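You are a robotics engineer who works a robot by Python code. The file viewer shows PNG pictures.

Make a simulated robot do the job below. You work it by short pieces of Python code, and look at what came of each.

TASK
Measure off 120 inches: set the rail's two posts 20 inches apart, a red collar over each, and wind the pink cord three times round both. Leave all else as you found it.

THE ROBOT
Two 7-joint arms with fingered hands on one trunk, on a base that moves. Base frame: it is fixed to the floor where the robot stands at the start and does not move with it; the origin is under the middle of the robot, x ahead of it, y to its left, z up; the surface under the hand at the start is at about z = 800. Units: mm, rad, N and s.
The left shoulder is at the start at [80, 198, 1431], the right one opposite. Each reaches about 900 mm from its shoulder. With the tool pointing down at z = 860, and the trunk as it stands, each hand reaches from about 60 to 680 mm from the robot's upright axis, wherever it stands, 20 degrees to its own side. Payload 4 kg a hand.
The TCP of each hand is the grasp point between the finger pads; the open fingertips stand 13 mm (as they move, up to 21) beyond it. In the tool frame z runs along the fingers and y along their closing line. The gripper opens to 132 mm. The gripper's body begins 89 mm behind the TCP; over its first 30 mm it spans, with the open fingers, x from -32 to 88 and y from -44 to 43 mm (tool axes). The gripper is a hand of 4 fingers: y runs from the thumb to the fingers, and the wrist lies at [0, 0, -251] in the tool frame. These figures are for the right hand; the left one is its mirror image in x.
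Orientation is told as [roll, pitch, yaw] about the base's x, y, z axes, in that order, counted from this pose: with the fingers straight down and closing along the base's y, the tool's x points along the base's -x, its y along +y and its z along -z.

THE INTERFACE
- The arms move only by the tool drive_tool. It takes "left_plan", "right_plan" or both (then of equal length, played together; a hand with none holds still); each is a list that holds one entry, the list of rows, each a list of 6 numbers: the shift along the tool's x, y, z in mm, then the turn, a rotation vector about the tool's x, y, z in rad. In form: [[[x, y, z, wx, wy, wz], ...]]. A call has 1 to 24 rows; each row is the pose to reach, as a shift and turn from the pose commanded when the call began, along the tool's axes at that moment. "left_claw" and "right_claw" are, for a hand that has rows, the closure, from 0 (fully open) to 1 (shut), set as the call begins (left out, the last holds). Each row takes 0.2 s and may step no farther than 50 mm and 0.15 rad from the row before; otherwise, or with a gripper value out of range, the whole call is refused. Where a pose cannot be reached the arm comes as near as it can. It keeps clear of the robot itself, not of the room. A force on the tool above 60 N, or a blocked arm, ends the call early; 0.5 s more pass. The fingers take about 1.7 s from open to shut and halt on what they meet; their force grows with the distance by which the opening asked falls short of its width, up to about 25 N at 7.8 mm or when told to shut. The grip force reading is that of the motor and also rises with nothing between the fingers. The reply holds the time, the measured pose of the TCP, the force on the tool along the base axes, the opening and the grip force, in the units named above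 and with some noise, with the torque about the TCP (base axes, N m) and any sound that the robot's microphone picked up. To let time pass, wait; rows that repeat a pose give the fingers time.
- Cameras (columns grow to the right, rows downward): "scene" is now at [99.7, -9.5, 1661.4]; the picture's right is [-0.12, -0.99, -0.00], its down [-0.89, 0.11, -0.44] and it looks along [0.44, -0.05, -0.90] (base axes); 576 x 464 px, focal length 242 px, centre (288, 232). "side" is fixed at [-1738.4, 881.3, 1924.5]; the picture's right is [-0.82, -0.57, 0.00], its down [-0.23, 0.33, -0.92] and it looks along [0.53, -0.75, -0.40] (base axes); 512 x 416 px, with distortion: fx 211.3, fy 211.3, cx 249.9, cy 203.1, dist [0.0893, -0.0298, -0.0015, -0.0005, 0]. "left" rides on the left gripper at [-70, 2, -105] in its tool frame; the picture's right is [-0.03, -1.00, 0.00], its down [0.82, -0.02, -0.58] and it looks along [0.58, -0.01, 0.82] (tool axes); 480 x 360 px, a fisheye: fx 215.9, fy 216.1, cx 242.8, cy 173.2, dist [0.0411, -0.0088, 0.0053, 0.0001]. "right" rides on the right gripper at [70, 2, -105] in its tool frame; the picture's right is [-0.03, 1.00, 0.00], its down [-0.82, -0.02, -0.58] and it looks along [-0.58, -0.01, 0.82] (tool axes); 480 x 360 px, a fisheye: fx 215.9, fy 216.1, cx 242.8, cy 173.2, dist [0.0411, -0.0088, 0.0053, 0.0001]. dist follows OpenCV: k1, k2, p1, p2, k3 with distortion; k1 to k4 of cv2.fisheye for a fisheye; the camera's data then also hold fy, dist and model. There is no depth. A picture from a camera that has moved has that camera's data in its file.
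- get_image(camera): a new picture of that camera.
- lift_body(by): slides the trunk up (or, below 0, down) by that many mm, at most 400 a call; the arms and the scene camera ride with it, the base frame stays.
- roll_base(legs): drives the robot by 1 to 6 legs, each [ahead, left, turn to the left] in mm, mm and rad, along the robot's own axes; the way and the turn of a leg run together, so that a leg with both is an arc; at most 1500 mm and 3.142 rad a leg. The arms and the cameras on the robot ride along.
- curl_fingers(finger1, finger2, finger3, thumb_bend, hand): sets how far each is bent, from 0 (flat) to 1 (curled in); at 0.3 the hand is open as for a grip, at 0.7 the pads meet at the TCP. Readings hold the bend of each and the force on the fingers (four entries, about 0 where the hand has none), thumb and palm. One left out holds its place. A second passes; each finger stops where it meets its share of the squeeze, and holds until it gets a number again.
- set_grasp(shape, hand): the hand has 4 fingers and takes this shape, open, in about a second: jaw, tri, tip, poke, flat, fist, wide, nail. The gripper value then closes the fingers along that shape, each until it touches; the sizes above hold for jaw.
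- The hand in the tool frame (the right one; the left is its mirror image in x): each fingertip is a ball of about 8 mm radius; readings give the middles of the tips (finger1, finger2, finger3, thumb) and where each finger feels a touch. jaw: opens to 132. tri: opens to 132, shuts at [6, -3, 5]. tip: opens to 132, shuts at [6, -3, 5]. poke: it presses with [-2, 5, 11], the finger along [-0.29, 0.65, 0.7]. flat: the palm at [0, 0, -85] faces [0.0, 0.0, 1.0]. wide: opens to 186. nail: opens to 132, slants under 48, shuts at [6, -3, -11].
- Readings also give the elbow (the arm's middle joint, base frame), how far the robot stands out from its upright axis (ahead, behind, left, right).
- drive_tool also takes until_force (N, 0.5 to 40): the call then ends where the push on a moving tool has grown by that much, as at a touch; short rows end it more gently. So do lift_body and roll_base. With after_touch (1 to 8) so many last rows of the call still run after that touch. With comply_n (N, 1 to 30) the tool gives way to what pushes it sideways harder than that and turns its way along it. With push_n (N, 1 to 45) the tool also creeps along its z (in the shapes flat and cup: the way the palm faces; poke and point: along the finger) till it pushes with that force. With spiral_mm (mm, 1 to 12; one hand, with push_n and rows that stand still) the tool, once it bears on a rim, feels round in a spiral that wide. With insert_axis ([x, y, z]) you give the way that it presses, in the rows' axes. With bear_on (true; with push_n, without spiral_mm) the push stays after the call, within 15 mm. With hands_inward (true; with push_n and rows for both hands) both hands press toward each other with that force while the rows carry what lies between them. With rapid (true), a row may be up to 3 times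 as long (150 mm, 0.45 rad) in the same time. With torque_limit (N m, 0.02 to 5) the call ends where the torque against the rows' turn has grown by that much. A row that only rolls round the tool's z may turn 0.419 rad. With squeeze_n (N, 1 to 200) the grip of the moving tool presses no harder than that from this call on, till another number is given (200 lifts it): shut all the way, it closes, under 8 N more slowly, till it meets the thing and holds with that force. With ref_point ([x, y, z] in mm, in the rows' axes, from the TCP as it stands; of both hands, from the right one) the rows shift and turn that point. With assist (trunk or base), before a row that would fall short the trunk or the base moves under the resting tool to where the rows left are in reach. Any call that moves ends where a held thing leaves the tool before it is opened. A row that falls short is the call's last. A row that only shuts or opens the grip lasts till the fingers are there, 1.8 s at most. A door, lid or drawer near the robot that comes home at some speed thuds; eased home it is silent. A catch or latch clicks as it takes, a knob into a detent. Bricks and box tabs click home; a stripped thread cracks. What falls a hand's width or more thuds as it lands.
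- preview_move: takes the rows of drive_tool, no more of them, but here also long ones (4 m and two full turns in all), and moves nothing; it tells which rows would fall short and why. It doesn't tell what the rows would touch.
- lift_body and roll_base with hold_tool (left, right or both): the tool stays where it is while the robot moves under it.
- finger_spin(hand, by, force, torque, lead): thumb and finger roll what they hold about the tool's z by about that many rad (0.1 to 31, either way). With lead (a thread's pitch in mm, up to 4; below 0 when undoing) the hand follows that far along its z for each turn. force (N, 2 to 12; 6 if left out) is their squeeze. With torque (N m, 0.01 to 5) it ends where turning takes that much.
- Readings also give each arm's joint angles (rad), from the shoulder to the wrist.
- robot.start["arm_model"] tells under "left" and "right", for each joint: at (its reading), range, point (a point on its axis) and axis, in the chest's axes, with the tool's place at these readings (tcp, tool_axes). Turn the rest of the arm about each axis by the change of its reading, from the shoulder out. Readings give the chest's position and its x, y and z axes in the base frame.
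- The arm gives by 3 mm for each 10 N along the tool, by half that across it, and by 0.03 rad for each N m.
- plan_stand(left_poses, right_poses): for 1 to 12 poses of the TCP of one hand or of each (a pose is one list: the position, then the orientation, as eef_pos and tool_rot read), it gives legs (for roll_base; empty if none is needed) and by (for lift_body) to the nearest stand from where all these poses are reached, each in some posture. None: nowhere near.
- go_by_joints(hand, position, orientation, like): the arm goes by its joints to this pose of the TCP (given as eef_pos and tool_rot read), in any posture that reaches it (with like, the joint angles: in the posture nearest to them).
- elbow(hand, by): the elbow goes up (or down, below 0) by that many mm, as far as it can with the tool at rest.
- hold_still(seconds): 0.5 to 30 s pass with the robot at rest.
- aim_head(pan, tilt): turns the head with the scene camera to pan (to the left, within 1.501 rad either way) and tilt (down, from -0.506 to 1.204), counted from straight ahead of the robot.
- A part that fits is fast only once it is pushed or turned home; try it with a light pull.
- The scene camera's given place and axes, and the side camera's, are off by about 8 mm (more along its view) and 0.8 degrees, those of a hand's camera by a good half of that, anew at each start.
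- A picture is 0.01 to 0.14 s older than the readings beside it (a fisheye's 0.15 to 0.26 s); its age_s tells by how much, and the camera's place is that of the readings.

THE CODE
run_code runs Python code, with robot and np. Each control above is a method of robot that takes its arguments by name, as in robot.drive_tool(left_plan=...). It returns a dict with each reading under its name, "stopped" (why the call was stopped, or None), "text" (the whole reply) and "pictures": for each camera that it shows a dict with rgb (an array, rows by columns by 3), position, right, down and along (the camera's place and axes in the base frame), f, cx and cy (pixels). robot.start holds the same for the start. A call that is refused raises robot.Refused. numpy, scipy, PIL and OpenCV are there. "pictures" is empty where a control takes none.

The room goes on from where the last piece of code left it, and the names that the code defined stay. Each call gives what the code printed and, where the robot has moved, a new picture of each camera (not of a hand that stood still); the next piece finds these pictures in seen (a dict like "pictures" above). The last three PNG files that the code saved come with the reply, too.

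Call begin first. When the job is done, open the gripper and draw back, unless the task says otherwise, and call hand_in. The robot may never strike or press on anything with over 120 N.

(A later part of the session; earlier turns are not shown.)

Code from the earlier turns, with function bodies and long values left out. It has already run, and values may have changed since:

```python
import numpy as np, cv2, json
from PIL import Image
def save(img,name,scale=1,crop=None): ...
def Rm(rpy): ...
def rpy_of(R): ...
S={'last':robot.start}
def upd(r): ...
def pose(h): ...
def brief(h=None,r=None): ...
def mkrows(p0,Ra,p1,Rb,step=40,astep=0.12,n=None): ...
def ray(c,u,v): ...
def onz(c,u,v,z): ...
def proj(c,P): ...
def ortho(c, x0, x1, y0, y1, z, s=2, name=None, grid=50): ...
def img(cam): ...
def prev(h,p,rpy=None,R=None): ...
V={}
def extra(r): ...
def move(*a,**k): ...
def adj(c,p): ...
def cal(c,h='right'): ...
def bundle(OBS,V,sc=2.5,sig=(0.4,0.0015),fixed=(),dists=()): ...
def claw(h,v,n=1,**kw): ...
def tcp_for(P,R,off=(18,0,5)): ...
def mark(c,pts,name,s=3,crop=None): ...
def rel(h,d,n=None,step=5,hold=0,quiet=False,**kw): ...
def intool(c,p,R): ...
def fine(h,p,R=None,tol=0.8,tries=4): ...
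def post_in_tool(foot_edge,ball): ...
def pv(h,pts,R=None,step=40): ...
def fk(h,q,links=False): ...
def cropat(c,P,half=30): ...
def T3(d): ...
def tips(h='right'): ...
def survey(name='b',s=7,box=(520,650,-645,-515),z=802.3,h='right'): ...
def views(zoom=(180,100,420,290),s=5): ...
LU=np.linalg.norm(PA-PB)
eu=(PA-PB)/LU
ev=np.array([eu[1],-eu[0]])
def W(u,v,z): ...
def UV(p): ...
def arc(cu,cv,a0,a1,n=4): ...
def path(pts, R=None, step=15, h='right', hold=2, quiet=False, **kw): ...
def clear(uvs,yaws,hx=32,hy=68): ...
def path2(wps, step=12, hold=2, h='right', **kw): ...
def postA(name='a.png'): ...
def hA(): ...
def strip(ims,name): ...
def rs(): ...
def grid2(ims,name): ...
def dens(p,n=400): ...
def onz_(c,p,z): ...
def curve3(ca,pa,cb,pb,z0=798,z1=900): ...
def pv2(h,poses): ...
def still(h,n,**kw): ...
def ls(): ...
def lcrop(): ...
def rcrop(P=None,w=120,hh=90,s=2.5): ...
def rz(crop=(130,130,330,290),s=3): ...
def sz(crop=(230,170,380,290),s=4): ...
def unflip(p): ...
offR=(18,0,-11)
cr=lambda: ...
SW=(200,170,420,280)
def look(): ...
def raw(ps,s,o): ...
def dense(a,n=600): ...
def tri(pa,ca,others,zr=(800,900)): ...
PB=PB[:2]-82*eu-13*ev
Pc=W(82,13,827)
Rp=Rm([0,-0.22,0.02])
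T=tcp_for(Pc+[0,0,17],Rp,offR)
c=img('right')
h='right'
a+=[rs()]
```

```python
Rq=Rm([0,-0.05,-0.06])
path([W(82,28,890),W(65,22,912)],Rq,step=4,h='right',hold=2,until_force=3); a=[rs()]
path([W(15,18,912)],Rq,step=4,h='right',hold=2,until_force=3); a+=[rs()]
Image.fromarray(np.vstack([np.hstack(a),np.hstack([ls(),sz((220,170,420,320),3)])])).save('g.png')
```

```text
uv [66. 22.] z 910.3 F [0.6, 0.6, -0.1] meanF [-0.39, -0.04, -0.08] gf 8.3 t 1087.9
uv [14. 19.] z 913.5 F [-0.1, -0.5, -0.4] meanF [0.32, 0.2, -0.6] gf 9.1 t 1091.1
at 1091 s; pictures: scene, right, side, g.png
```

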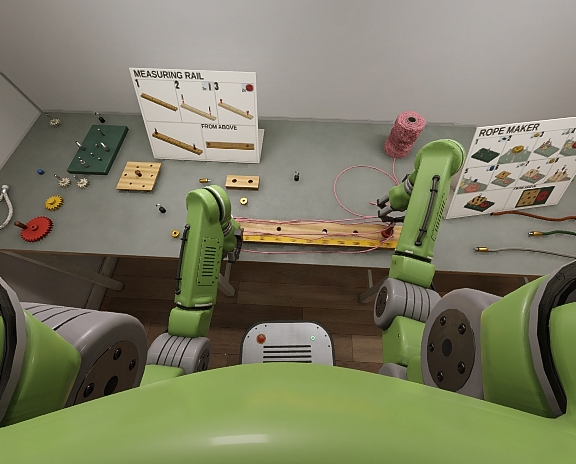

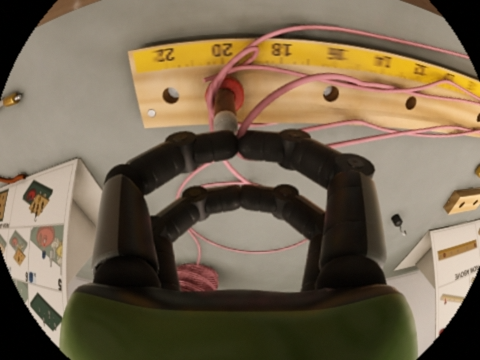

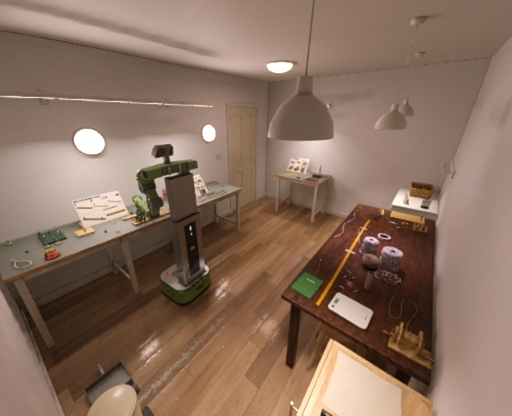

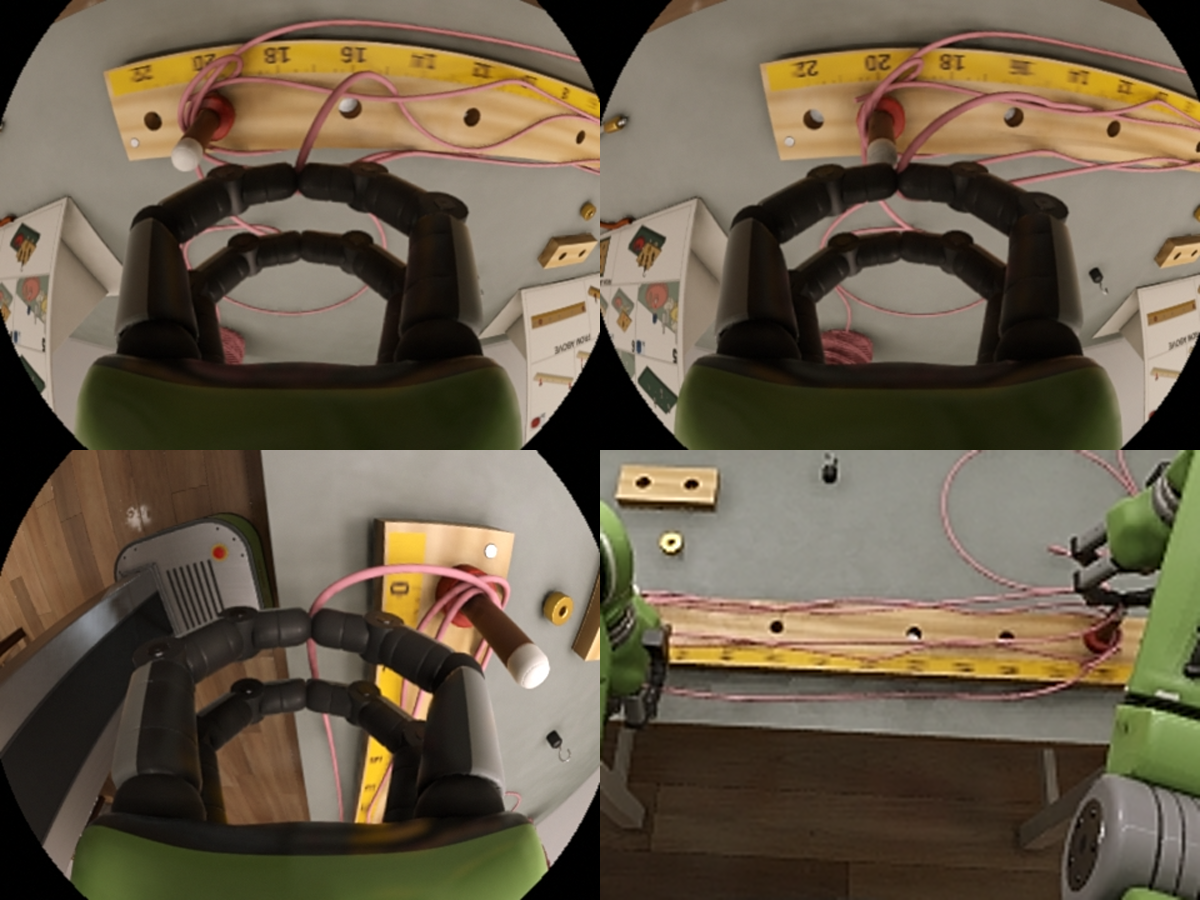

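```python
path2([(461,-83,853,1.51),(460,-45,850,1.51)],step=5,h='left',until_force=4); a=[ls()]
offC=(18,0,-6)
def RB(al): return Rm([al,-0.05,-0.06])
pl=[(tcp_for(W(-25,0,920),RB(0.15),offC),RB(0.15)),(tcp_for(W(-42,0,915),RB(0.7),offC),RB(0.7)),(tcp_for(W(-42,0,858),RB(0.7),offC),RB(0.7))]
print(pv2('right',pl))
move('right',pl[0][0],R=pl[0][1],step=3,hold=2,until_force=3); a+=[rs()]
Image.fromarray(np.vstack([np.hstack(a),np.hstack([ls(),sz((220,170,420,320),3)])])).save('g.png')
```

```text
min clearance 6
uv [460. -47.] z 849.2 meanF [0.11, 0.09, 0.02] gf 8.5 t 1094.8
every row is in reach
right fingertips at the last pose, as now bent (base frame): [[389.0, -649.0, 865.0], [424.0, -653.0, 865.0], [424.0, -661.0, 858.0], [387.0, -661.0, 857.0]]
right pos [406.9, -637.4, 914.2] rot [0.148, -0.046, -0.06] F [-0.6, 1.4, 0.3] T [0.0, -0.02, 0.0] w 0.3 gf 9.1 stop None t 1098.0
at 1098 s; pictures: scene, right, left, side, g.png
```

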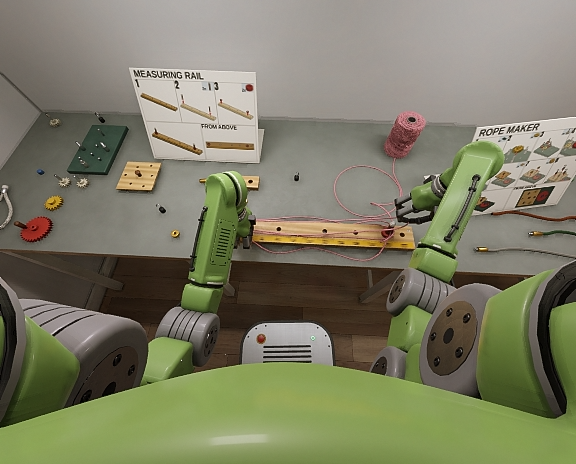

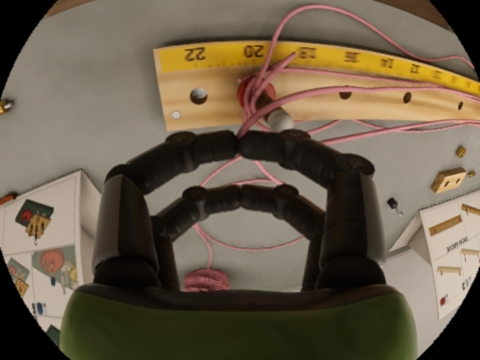

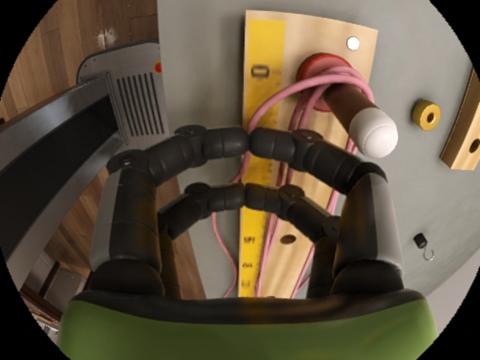

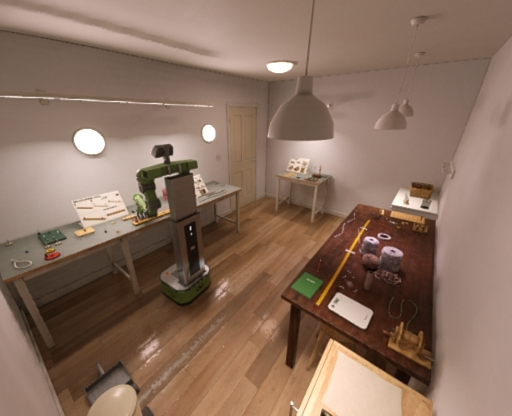

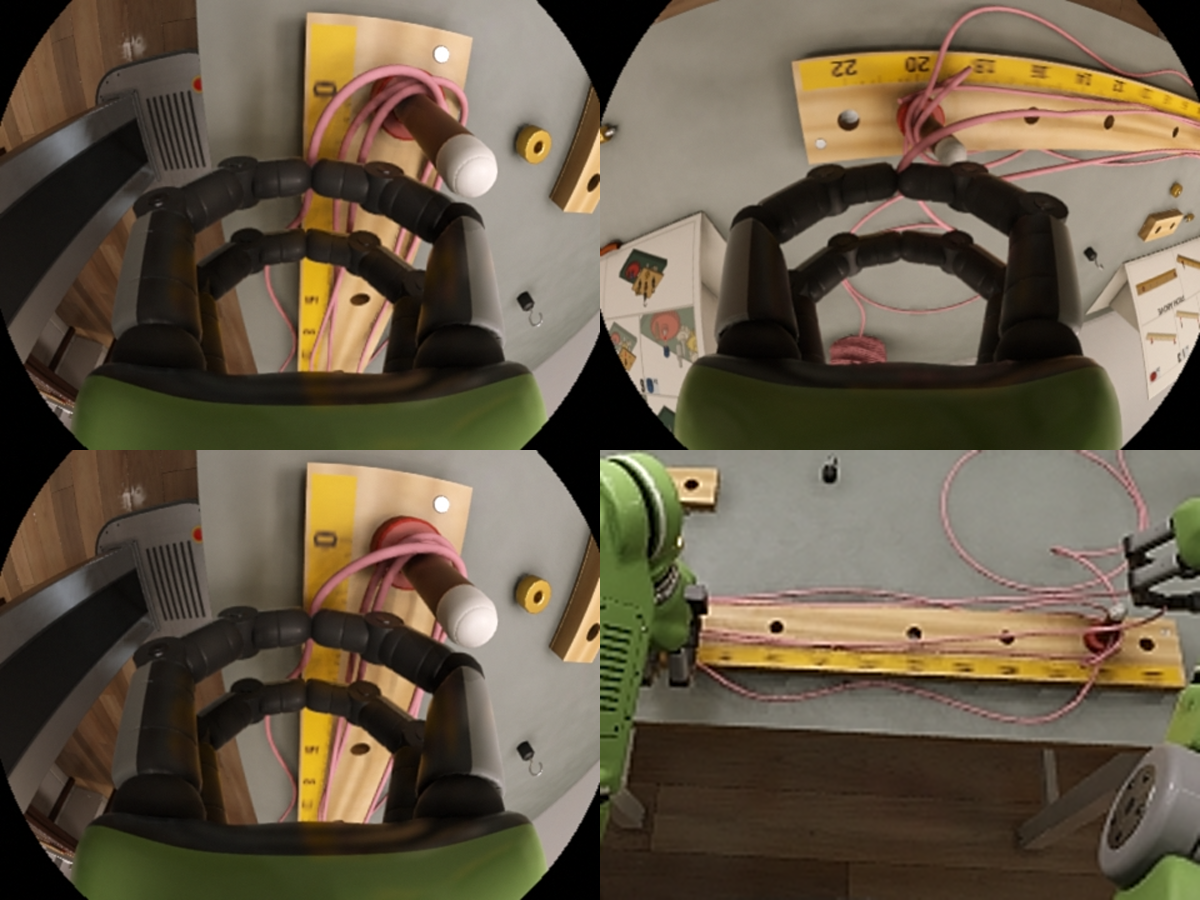

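```python
path2([(461,-18,850,1.51)],step=4,h='left',until_force=4)
def gob(u,v,z,al,step=3,**kw): return move('right',tcp_for(W(u,v,z),RB(al),offC),R=RB(al),step=step,hold=2,until_force=3,**kw)
gob(-36,-4,914,0.45); a=[rs()]
gob(-42,-4,893,0.7); a+=[rs()]
Image.fromarray(np.vstack([np.hstack(a),np.hstack([ls(),sz((320,180,440,270),5)])])).save('g.png')
```

```text
min clearance 6
uv [460. -17.] z 849.5 meanF [-0.26, 0.18, 0.02] gf 8.6 t 1100.7
right pos [406.4, -642.5, 910.4] rot [0.46, -0.046, -0.063] F [0.5, 0.1, 0.1] T [-0.02, -0.02, -0.03] w 0.3 gf 8.8 stop None t 1102.0
right pos [403.7, -649.0, 889.7] rot [0.694, -0.051, -0.056] F [0.5, 0.4, 1.4] T [-0.03, -0.02, -0.01] w 0.3 gf 9.3 stop None t 1104.4
at 1104 s; pictures: scene, right, left, side, g.png
```

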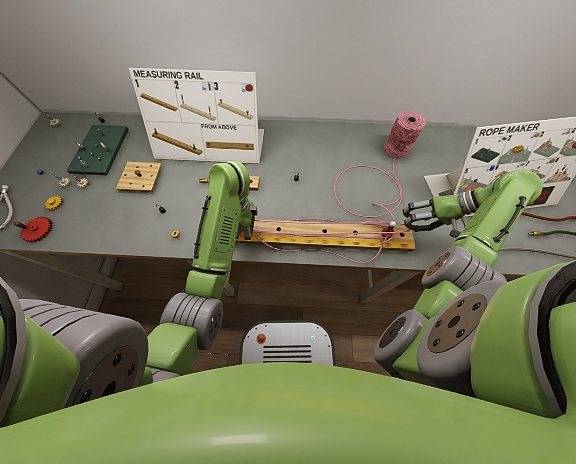

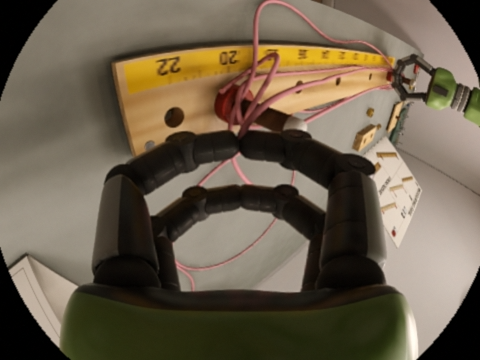

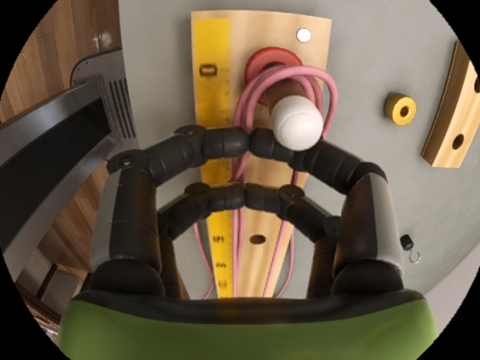

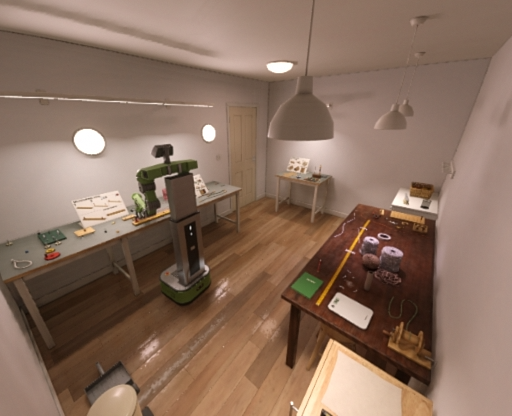

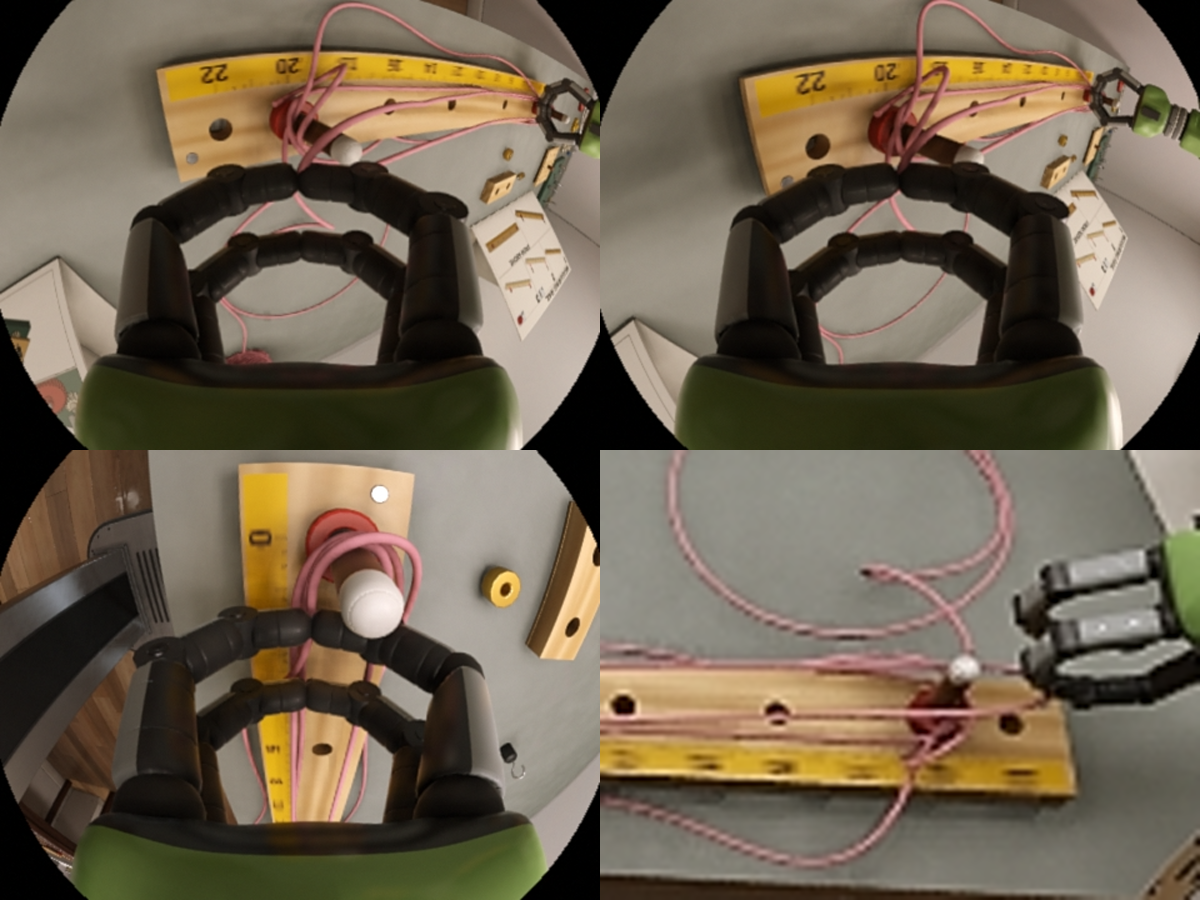

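```python
gob(-42,-3,872,0.7,step=2); gob(-42,-2,856,0.7,step=2); a=[rs(),ls()]
Image.fromarray(np.vstack([np.hstack(a),sz(SW,1200/220)])).save('g.png'); print(S['last']['right_joint angles'])
```

```text
right pos [406.3, -650.7, 867.2] rot [0.704, -0.05, -0.057] F [-0.2, 0.9, 0.8] T [0.01, -0.01, -0.02] w 0.3 gf 9.0 stop None t 1107.2
right pos [406.0, -649.0, 852.3] rot [0.696, -0.05, -0.064] F [-1.2, 0.4, -0.2] T [0.01, -0.01, -0.02] w 0.3 gf 9.4 stop None t 1109.5
[0.768, 0.089, 0.965, 0.478, 1.571, -2.505, -1.204]
at 1110 s; pictures: scene, right, side, g.png
```

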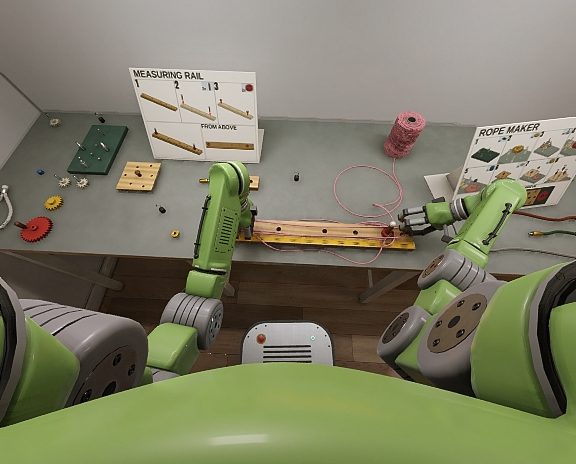

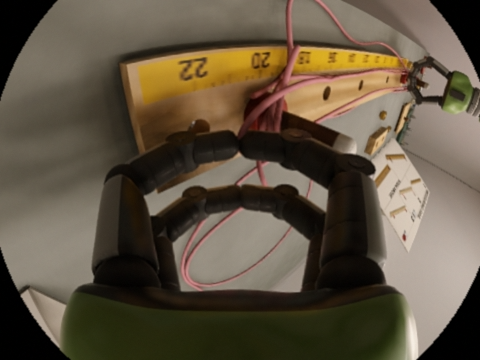

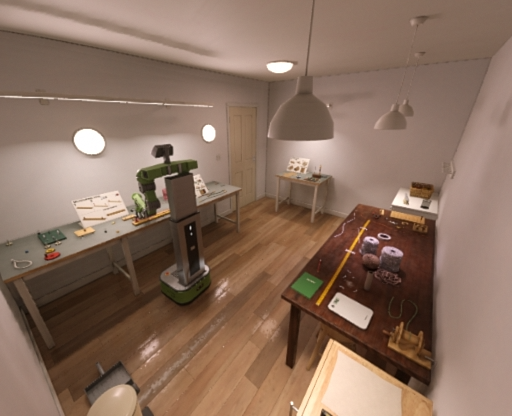

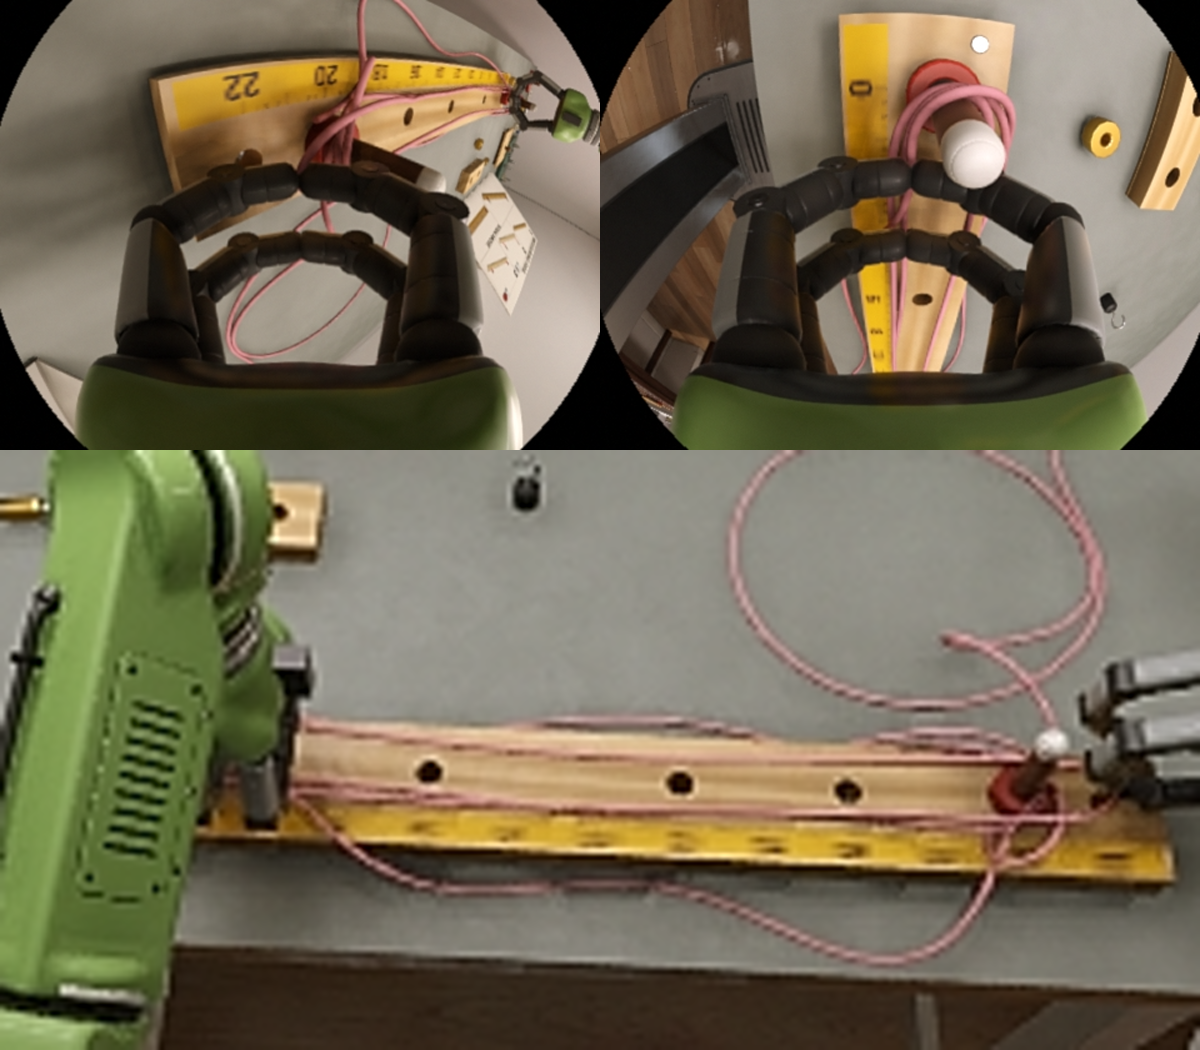

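```python
gob(-44,-2,854,0.7,step=2)
claw('right',0.9,5); a=[rs()]
p,R=pose('right'); rel('right',-R[:,2]*35,step=3,hold=1); a+=[rs()]
move('right',[410,-740,930],R=Rm([0.2,-0.1,0.3]),step=8,hold=1,right_claw=0.0)
move('right',[410,-760,915],R=Rm([0,-0.35,1.25]),step=10,hold=3)
def sideB(name='a.png'):
    c=img('right'); V['Bs']=c; im=cv2.resize(np.asarray(c['rgb']).astype(np.uint8)[::-1,::-1][60:300,100:400],None,fx=4,fy=4,interpolation=cv2.INTER_CUBIC); Image.fromarray(im).save(name)
sideB(); Image.fromarray(np.vstack([np.hstack(a),sz(SW,1200/220)])).save('g.png')
```

```text
right pos [407.4, -650.2, 849.9] rot [0.706, -0.048, -0.056] F [-0.2, 0.3, 0.1] T [0.0, 0.05, 0.0] w 0.3 gf 8.8 stop None t 1110.5
right pos [404.4, -672.4, 878.4] rot [0.705, -0.049, -0.058] F [-0.4, 0.2, 0.6] T [-0.01, -0.01, -0.01] w 12.5 gf 0.1 stop None t 1115.0
   ff [0.1, 0.0, 0.1, 0.1, 0.0, 0.1] None None
right pos [409.3, -741.1, 927.3] rot [0.199, -0.103, 0.298] F [0.3, 0.2, 0.0] T [-0.01, -0.01, 0.0] w 130.5 gf 0.0 stop None t 1117.6
right pos [410.1, -758.5, 915.9] rot [0.003, -0.35, 1.248] F [0.6, 0.0, -0.1] T [-0.01, 0.01, -0.01] w 130.5 gf 0.1 stop None t 1119.8
at 1120 s; pictures: scene, right, side, a.png, g.png
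```

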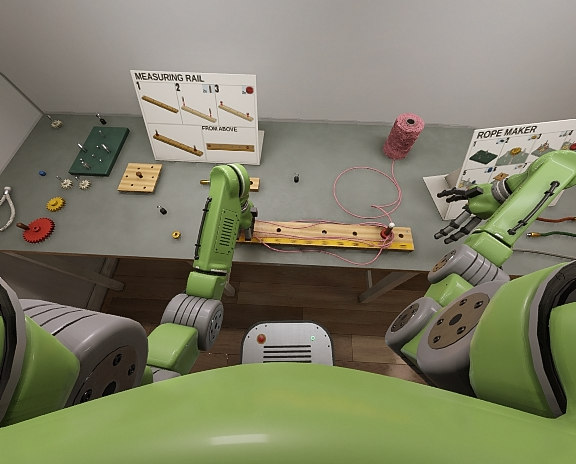

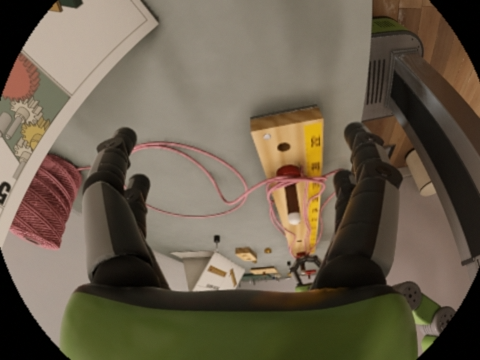

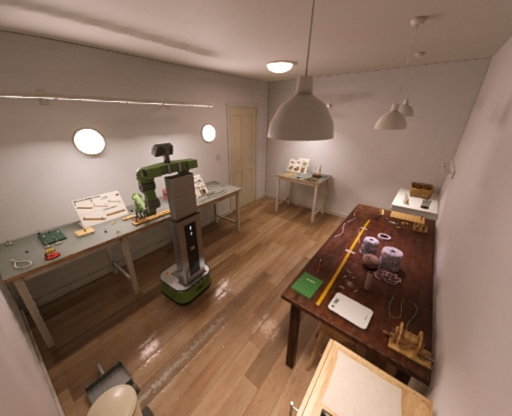

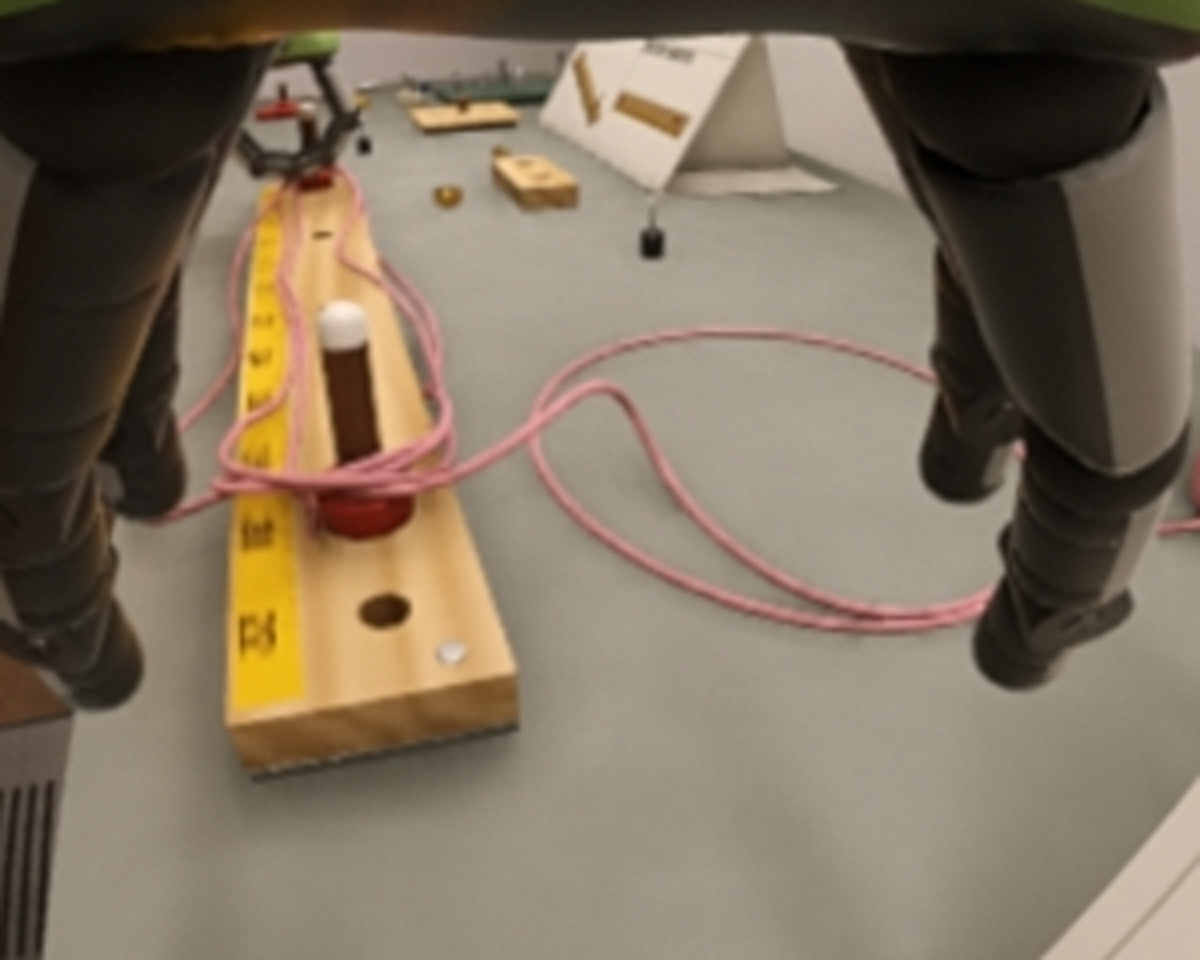

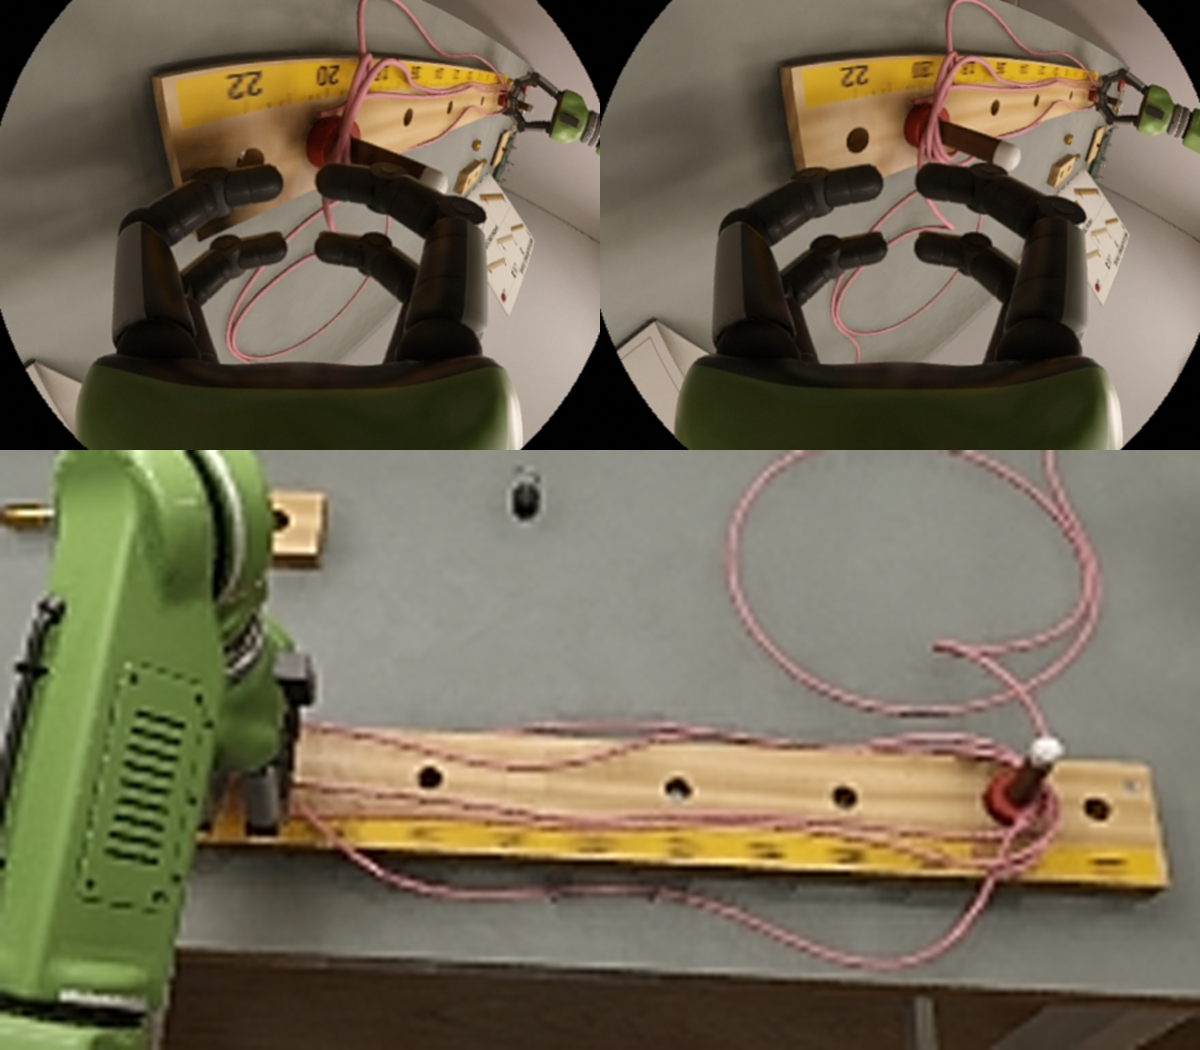

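```python
def sb(): 
    c=img('right'); V['Bs']=c; return cv2.resize(np.asarray(c['rgb']).astype(np.uint8)[::-1,::-1][100:220,110:270],None,fx=3.75,fy=3.75,interpolation=cv2.INTER_CUBIC)
path2([(443,-18,845,1.51)],step=2,h='left',until_force=1.5); a=[ls(),sb()]
path2([(428,-18,842,1.51)],step=2,h='left',until_force=1.5); a+=[ls(),sb()]
Image.fromarray(np.vstack([np.hstack(a[:2]),np.hstack(a[2:])])).save('g.png')
Image.fromarray(sz(SW,1200/220)).save('b.png')
```

```text
min clearance 9
uv [445. -17.] z 844.1 meanF [-0.21, 0.63, -0.41] gf 9.0 t 1122.3
min clearance 24
uv [428. -19.] z 843.7 meanF [0.01, 0.14, 0.01] gf 8.9 t 1124.7
at 1125 s; pictures: scene, left, side, g.png, b.png
```

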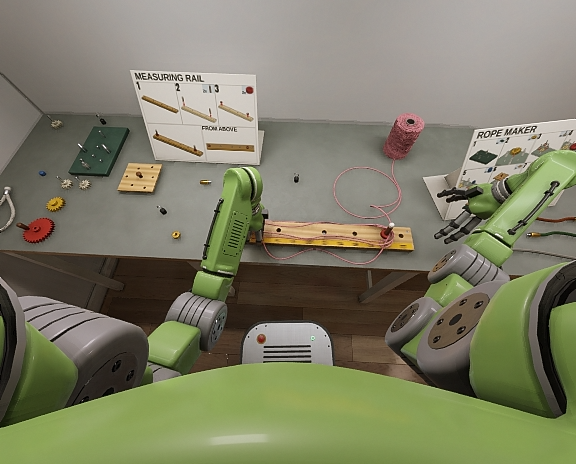

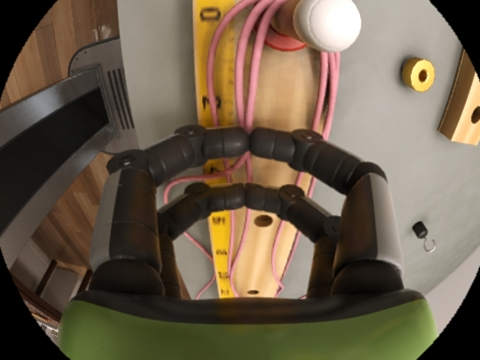

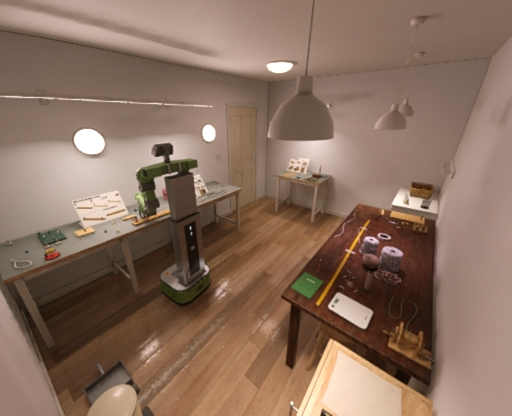

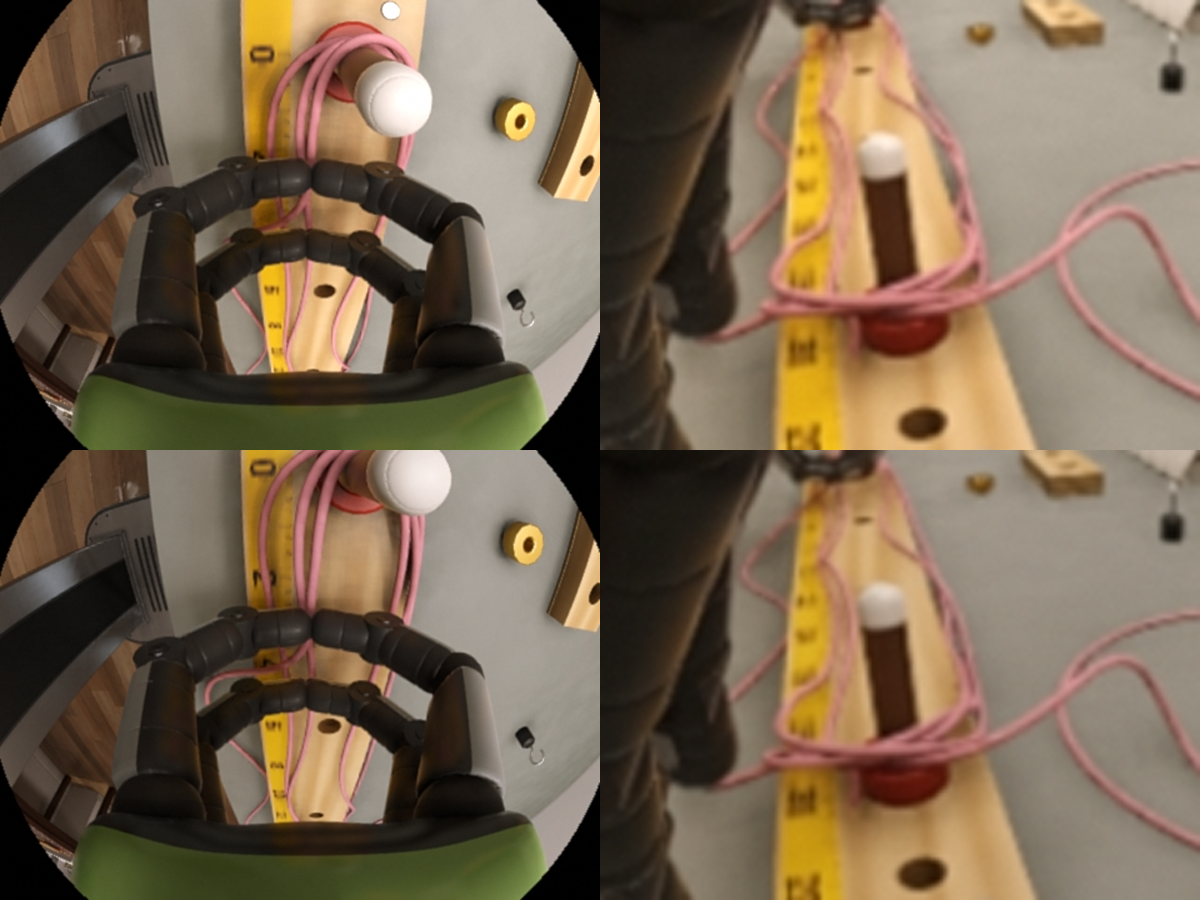

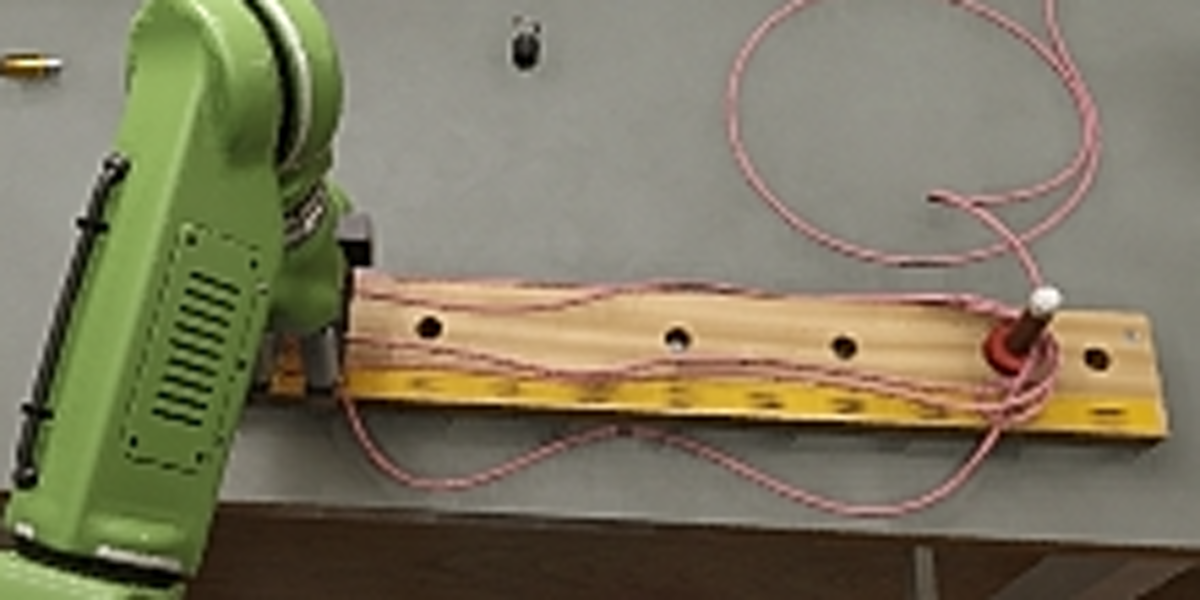

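```python
sideB('a.png')
move('right',[400,-680,965],R=Rm([0,0,0.3]),step=12,hold=1)
move('right',[420,-620,935],R=Rm([0,0,0]),step=12,hold=3)
c=img('right'); V['Bt']=c; save(c,'r.png',4,(90,0,390,220))
```

```text
right pos [401.6, -680.4, 965.4] rot [-0.003, -0.001, 0.303] F [0.7, -0.6, -0.6] T [0.0, 0.02, -0.03] w 130.5 gf 0.0 stop None t 1126.9
right pos [419.3, -619.6, 934.7] rot [0.003, 0.002, 0.003] F [0.4, -0.2, 0.0] T [0.01, -0.03, -0.02] w 130.5 gf 0.0 stop None t 1128.8
at 1129 s; pictures: scene, right, side, a.png, r.png
```

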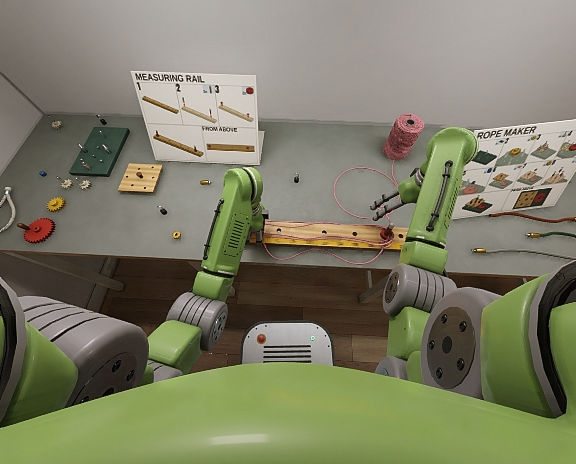

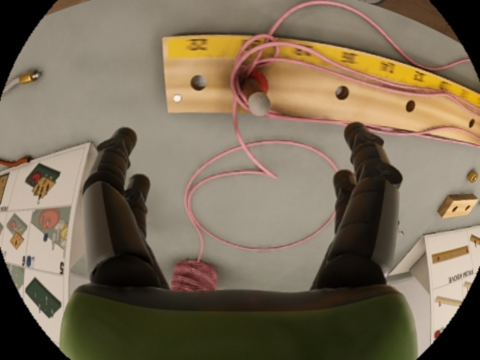

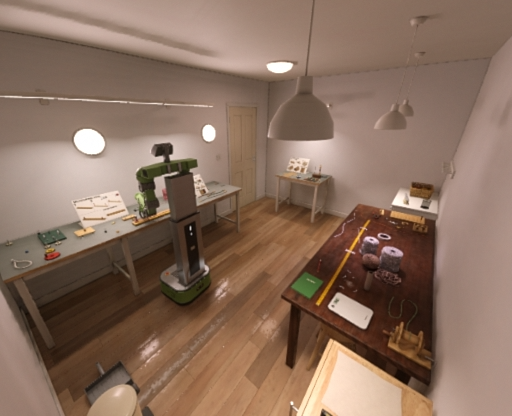

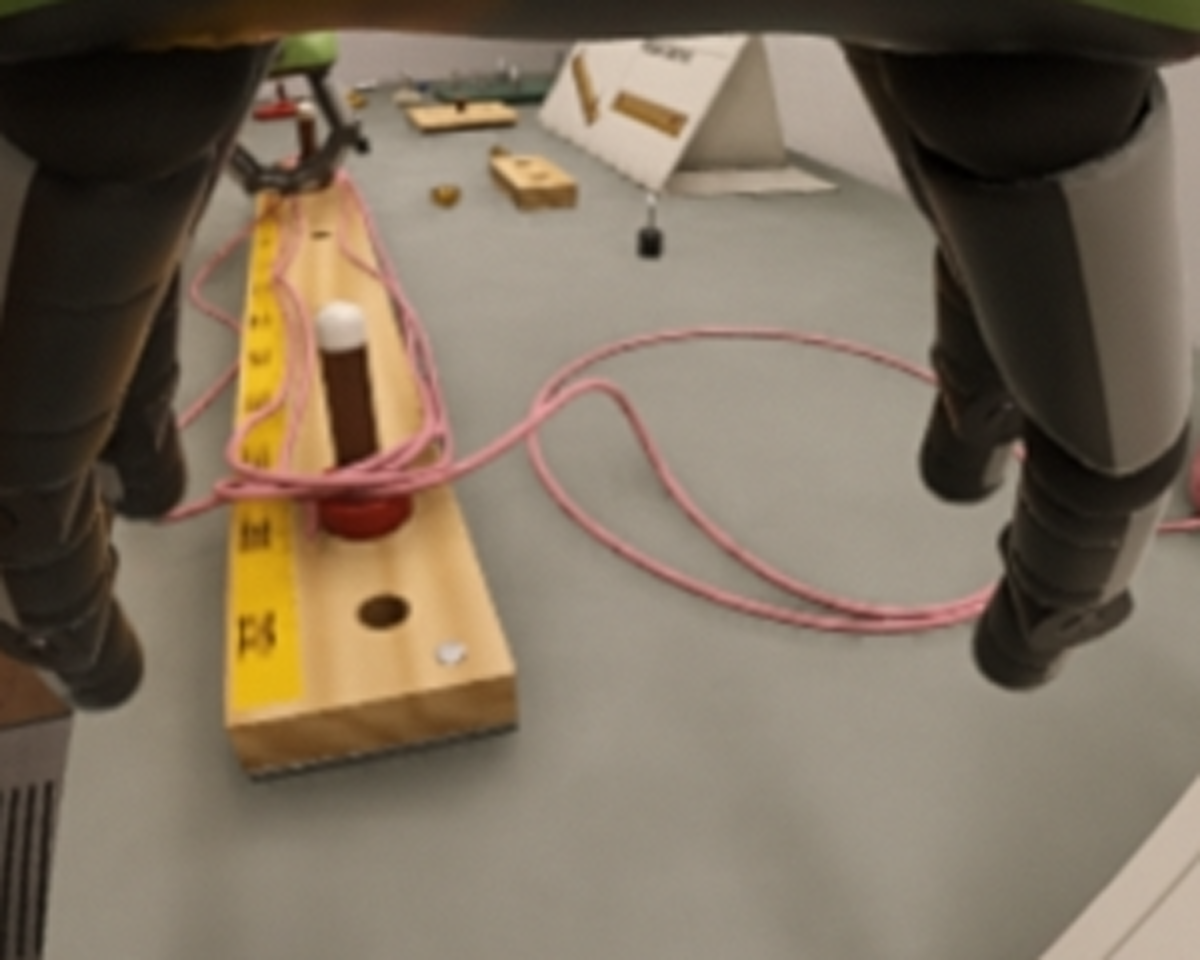

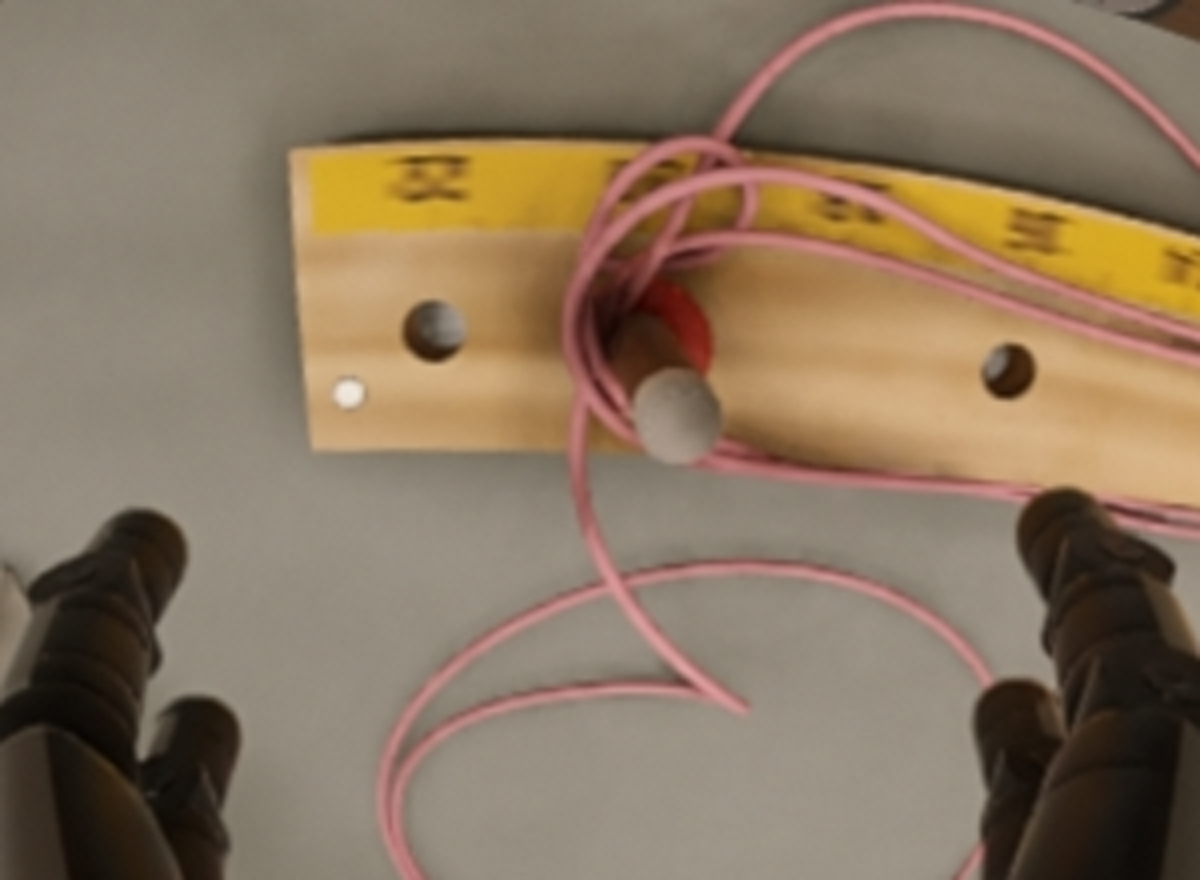

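```python
cs=cal(V['Bs'],'right'); ct=cal(V['Bt'],'right')
side=np.array([unflip(p) for p in [(400,484),(440,475),(470,463),(500,446),(530,424),(555,402),(580,387),(600,383)]])
top=raw([(578,440),(580,490),(592,540),(612,582),(640,622),(680,662),(715,692)],4,(90,0))
F=tri(top,ct,[(cs,dense(side))]); print(F.round(1))
```

```text
[-14.3  21.8 846. ] 0.07
[-13.4  33.9 848. ] 0.1
[-10.2  45.8 851. ] 0.07
[ -4.9  56.2 853. ] 0.1
[  2.6  66.3 855. ] 0.13
[ 13.9  78.3 854.5] 0.05
[ 24.9  90.3 850.5] 0.01
[[ 413.5 -625.7  846. ]
 [ 425.6 -625.6  848. ]
 [ 437.7 -623.   851. ]
 [ 448.4 -618.3  853. ]
 [ 458.9 -611.5  855. ]
 [ 471.6 -601.   854.5]
 [ 484.3 -590.7  850.5]]
at 1129 s; pictures: none, as the robot has not moved
```

```python
PF=np.array([441,-621.8,851.5]); Rf=Rm([0.5,0,0.4])
T=tcp_for(PF,Rf,(18,0,-8.5)); print(T)
print(pv2('right',[(T-Rf[:,2]*25,Rf),(T,Rf),(T+[110,-20,-5],Rf)]))
move('right',T-Rf[:,2]*75,R=Rf,step=8,hold=1,right_claw=0.8)
move('right',T-Rf[:,2]*22,R=Rf,step=5,hold=3,until_force=2)
c=img('right'); mark(cal(c,'right'),list(F[1:6]),'r.png',4,(110,20,390,250))
Image.fromarray(sz((320,170,440,270),8)).save('b.png')
```

```text
[ 455.99 -611.04  844.04]
right hand would fall short: row 3 (row 3: the arm is stretched; short by 38.0 mm and 0.0 rad; the last pose is in reach with the trunk moved by -150.0 mm; with assist the robot looks for a place from which the rows are in reach)
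right fingertips at the last pose, as now bent (base frame): [[522.0, -576.0, 871.0], [555.0, -562.0, 871.0], [606.0, -683.0, 801.0], [573.0, -696.0, 801.0]]
right pos [468.7, -645.8, 911.0] rot [0.498, -0.005, 0.397] F [0.1, -0.1, -0.5] T [0.03, 0.02, 0.01] w 28.6 gf 6.0 stop None t 1131.1
right pos [460.1, -618.4, 862.9] rot [0.502, 0.006, 0.397] F [-0.5, 0.3, -0.7] T [0.01, 0.0, 0.04] w 26.1 gf 0.1 stop None t 1134.0
at 1134 s; pictures: scene, right, side, r.png, b.png
```

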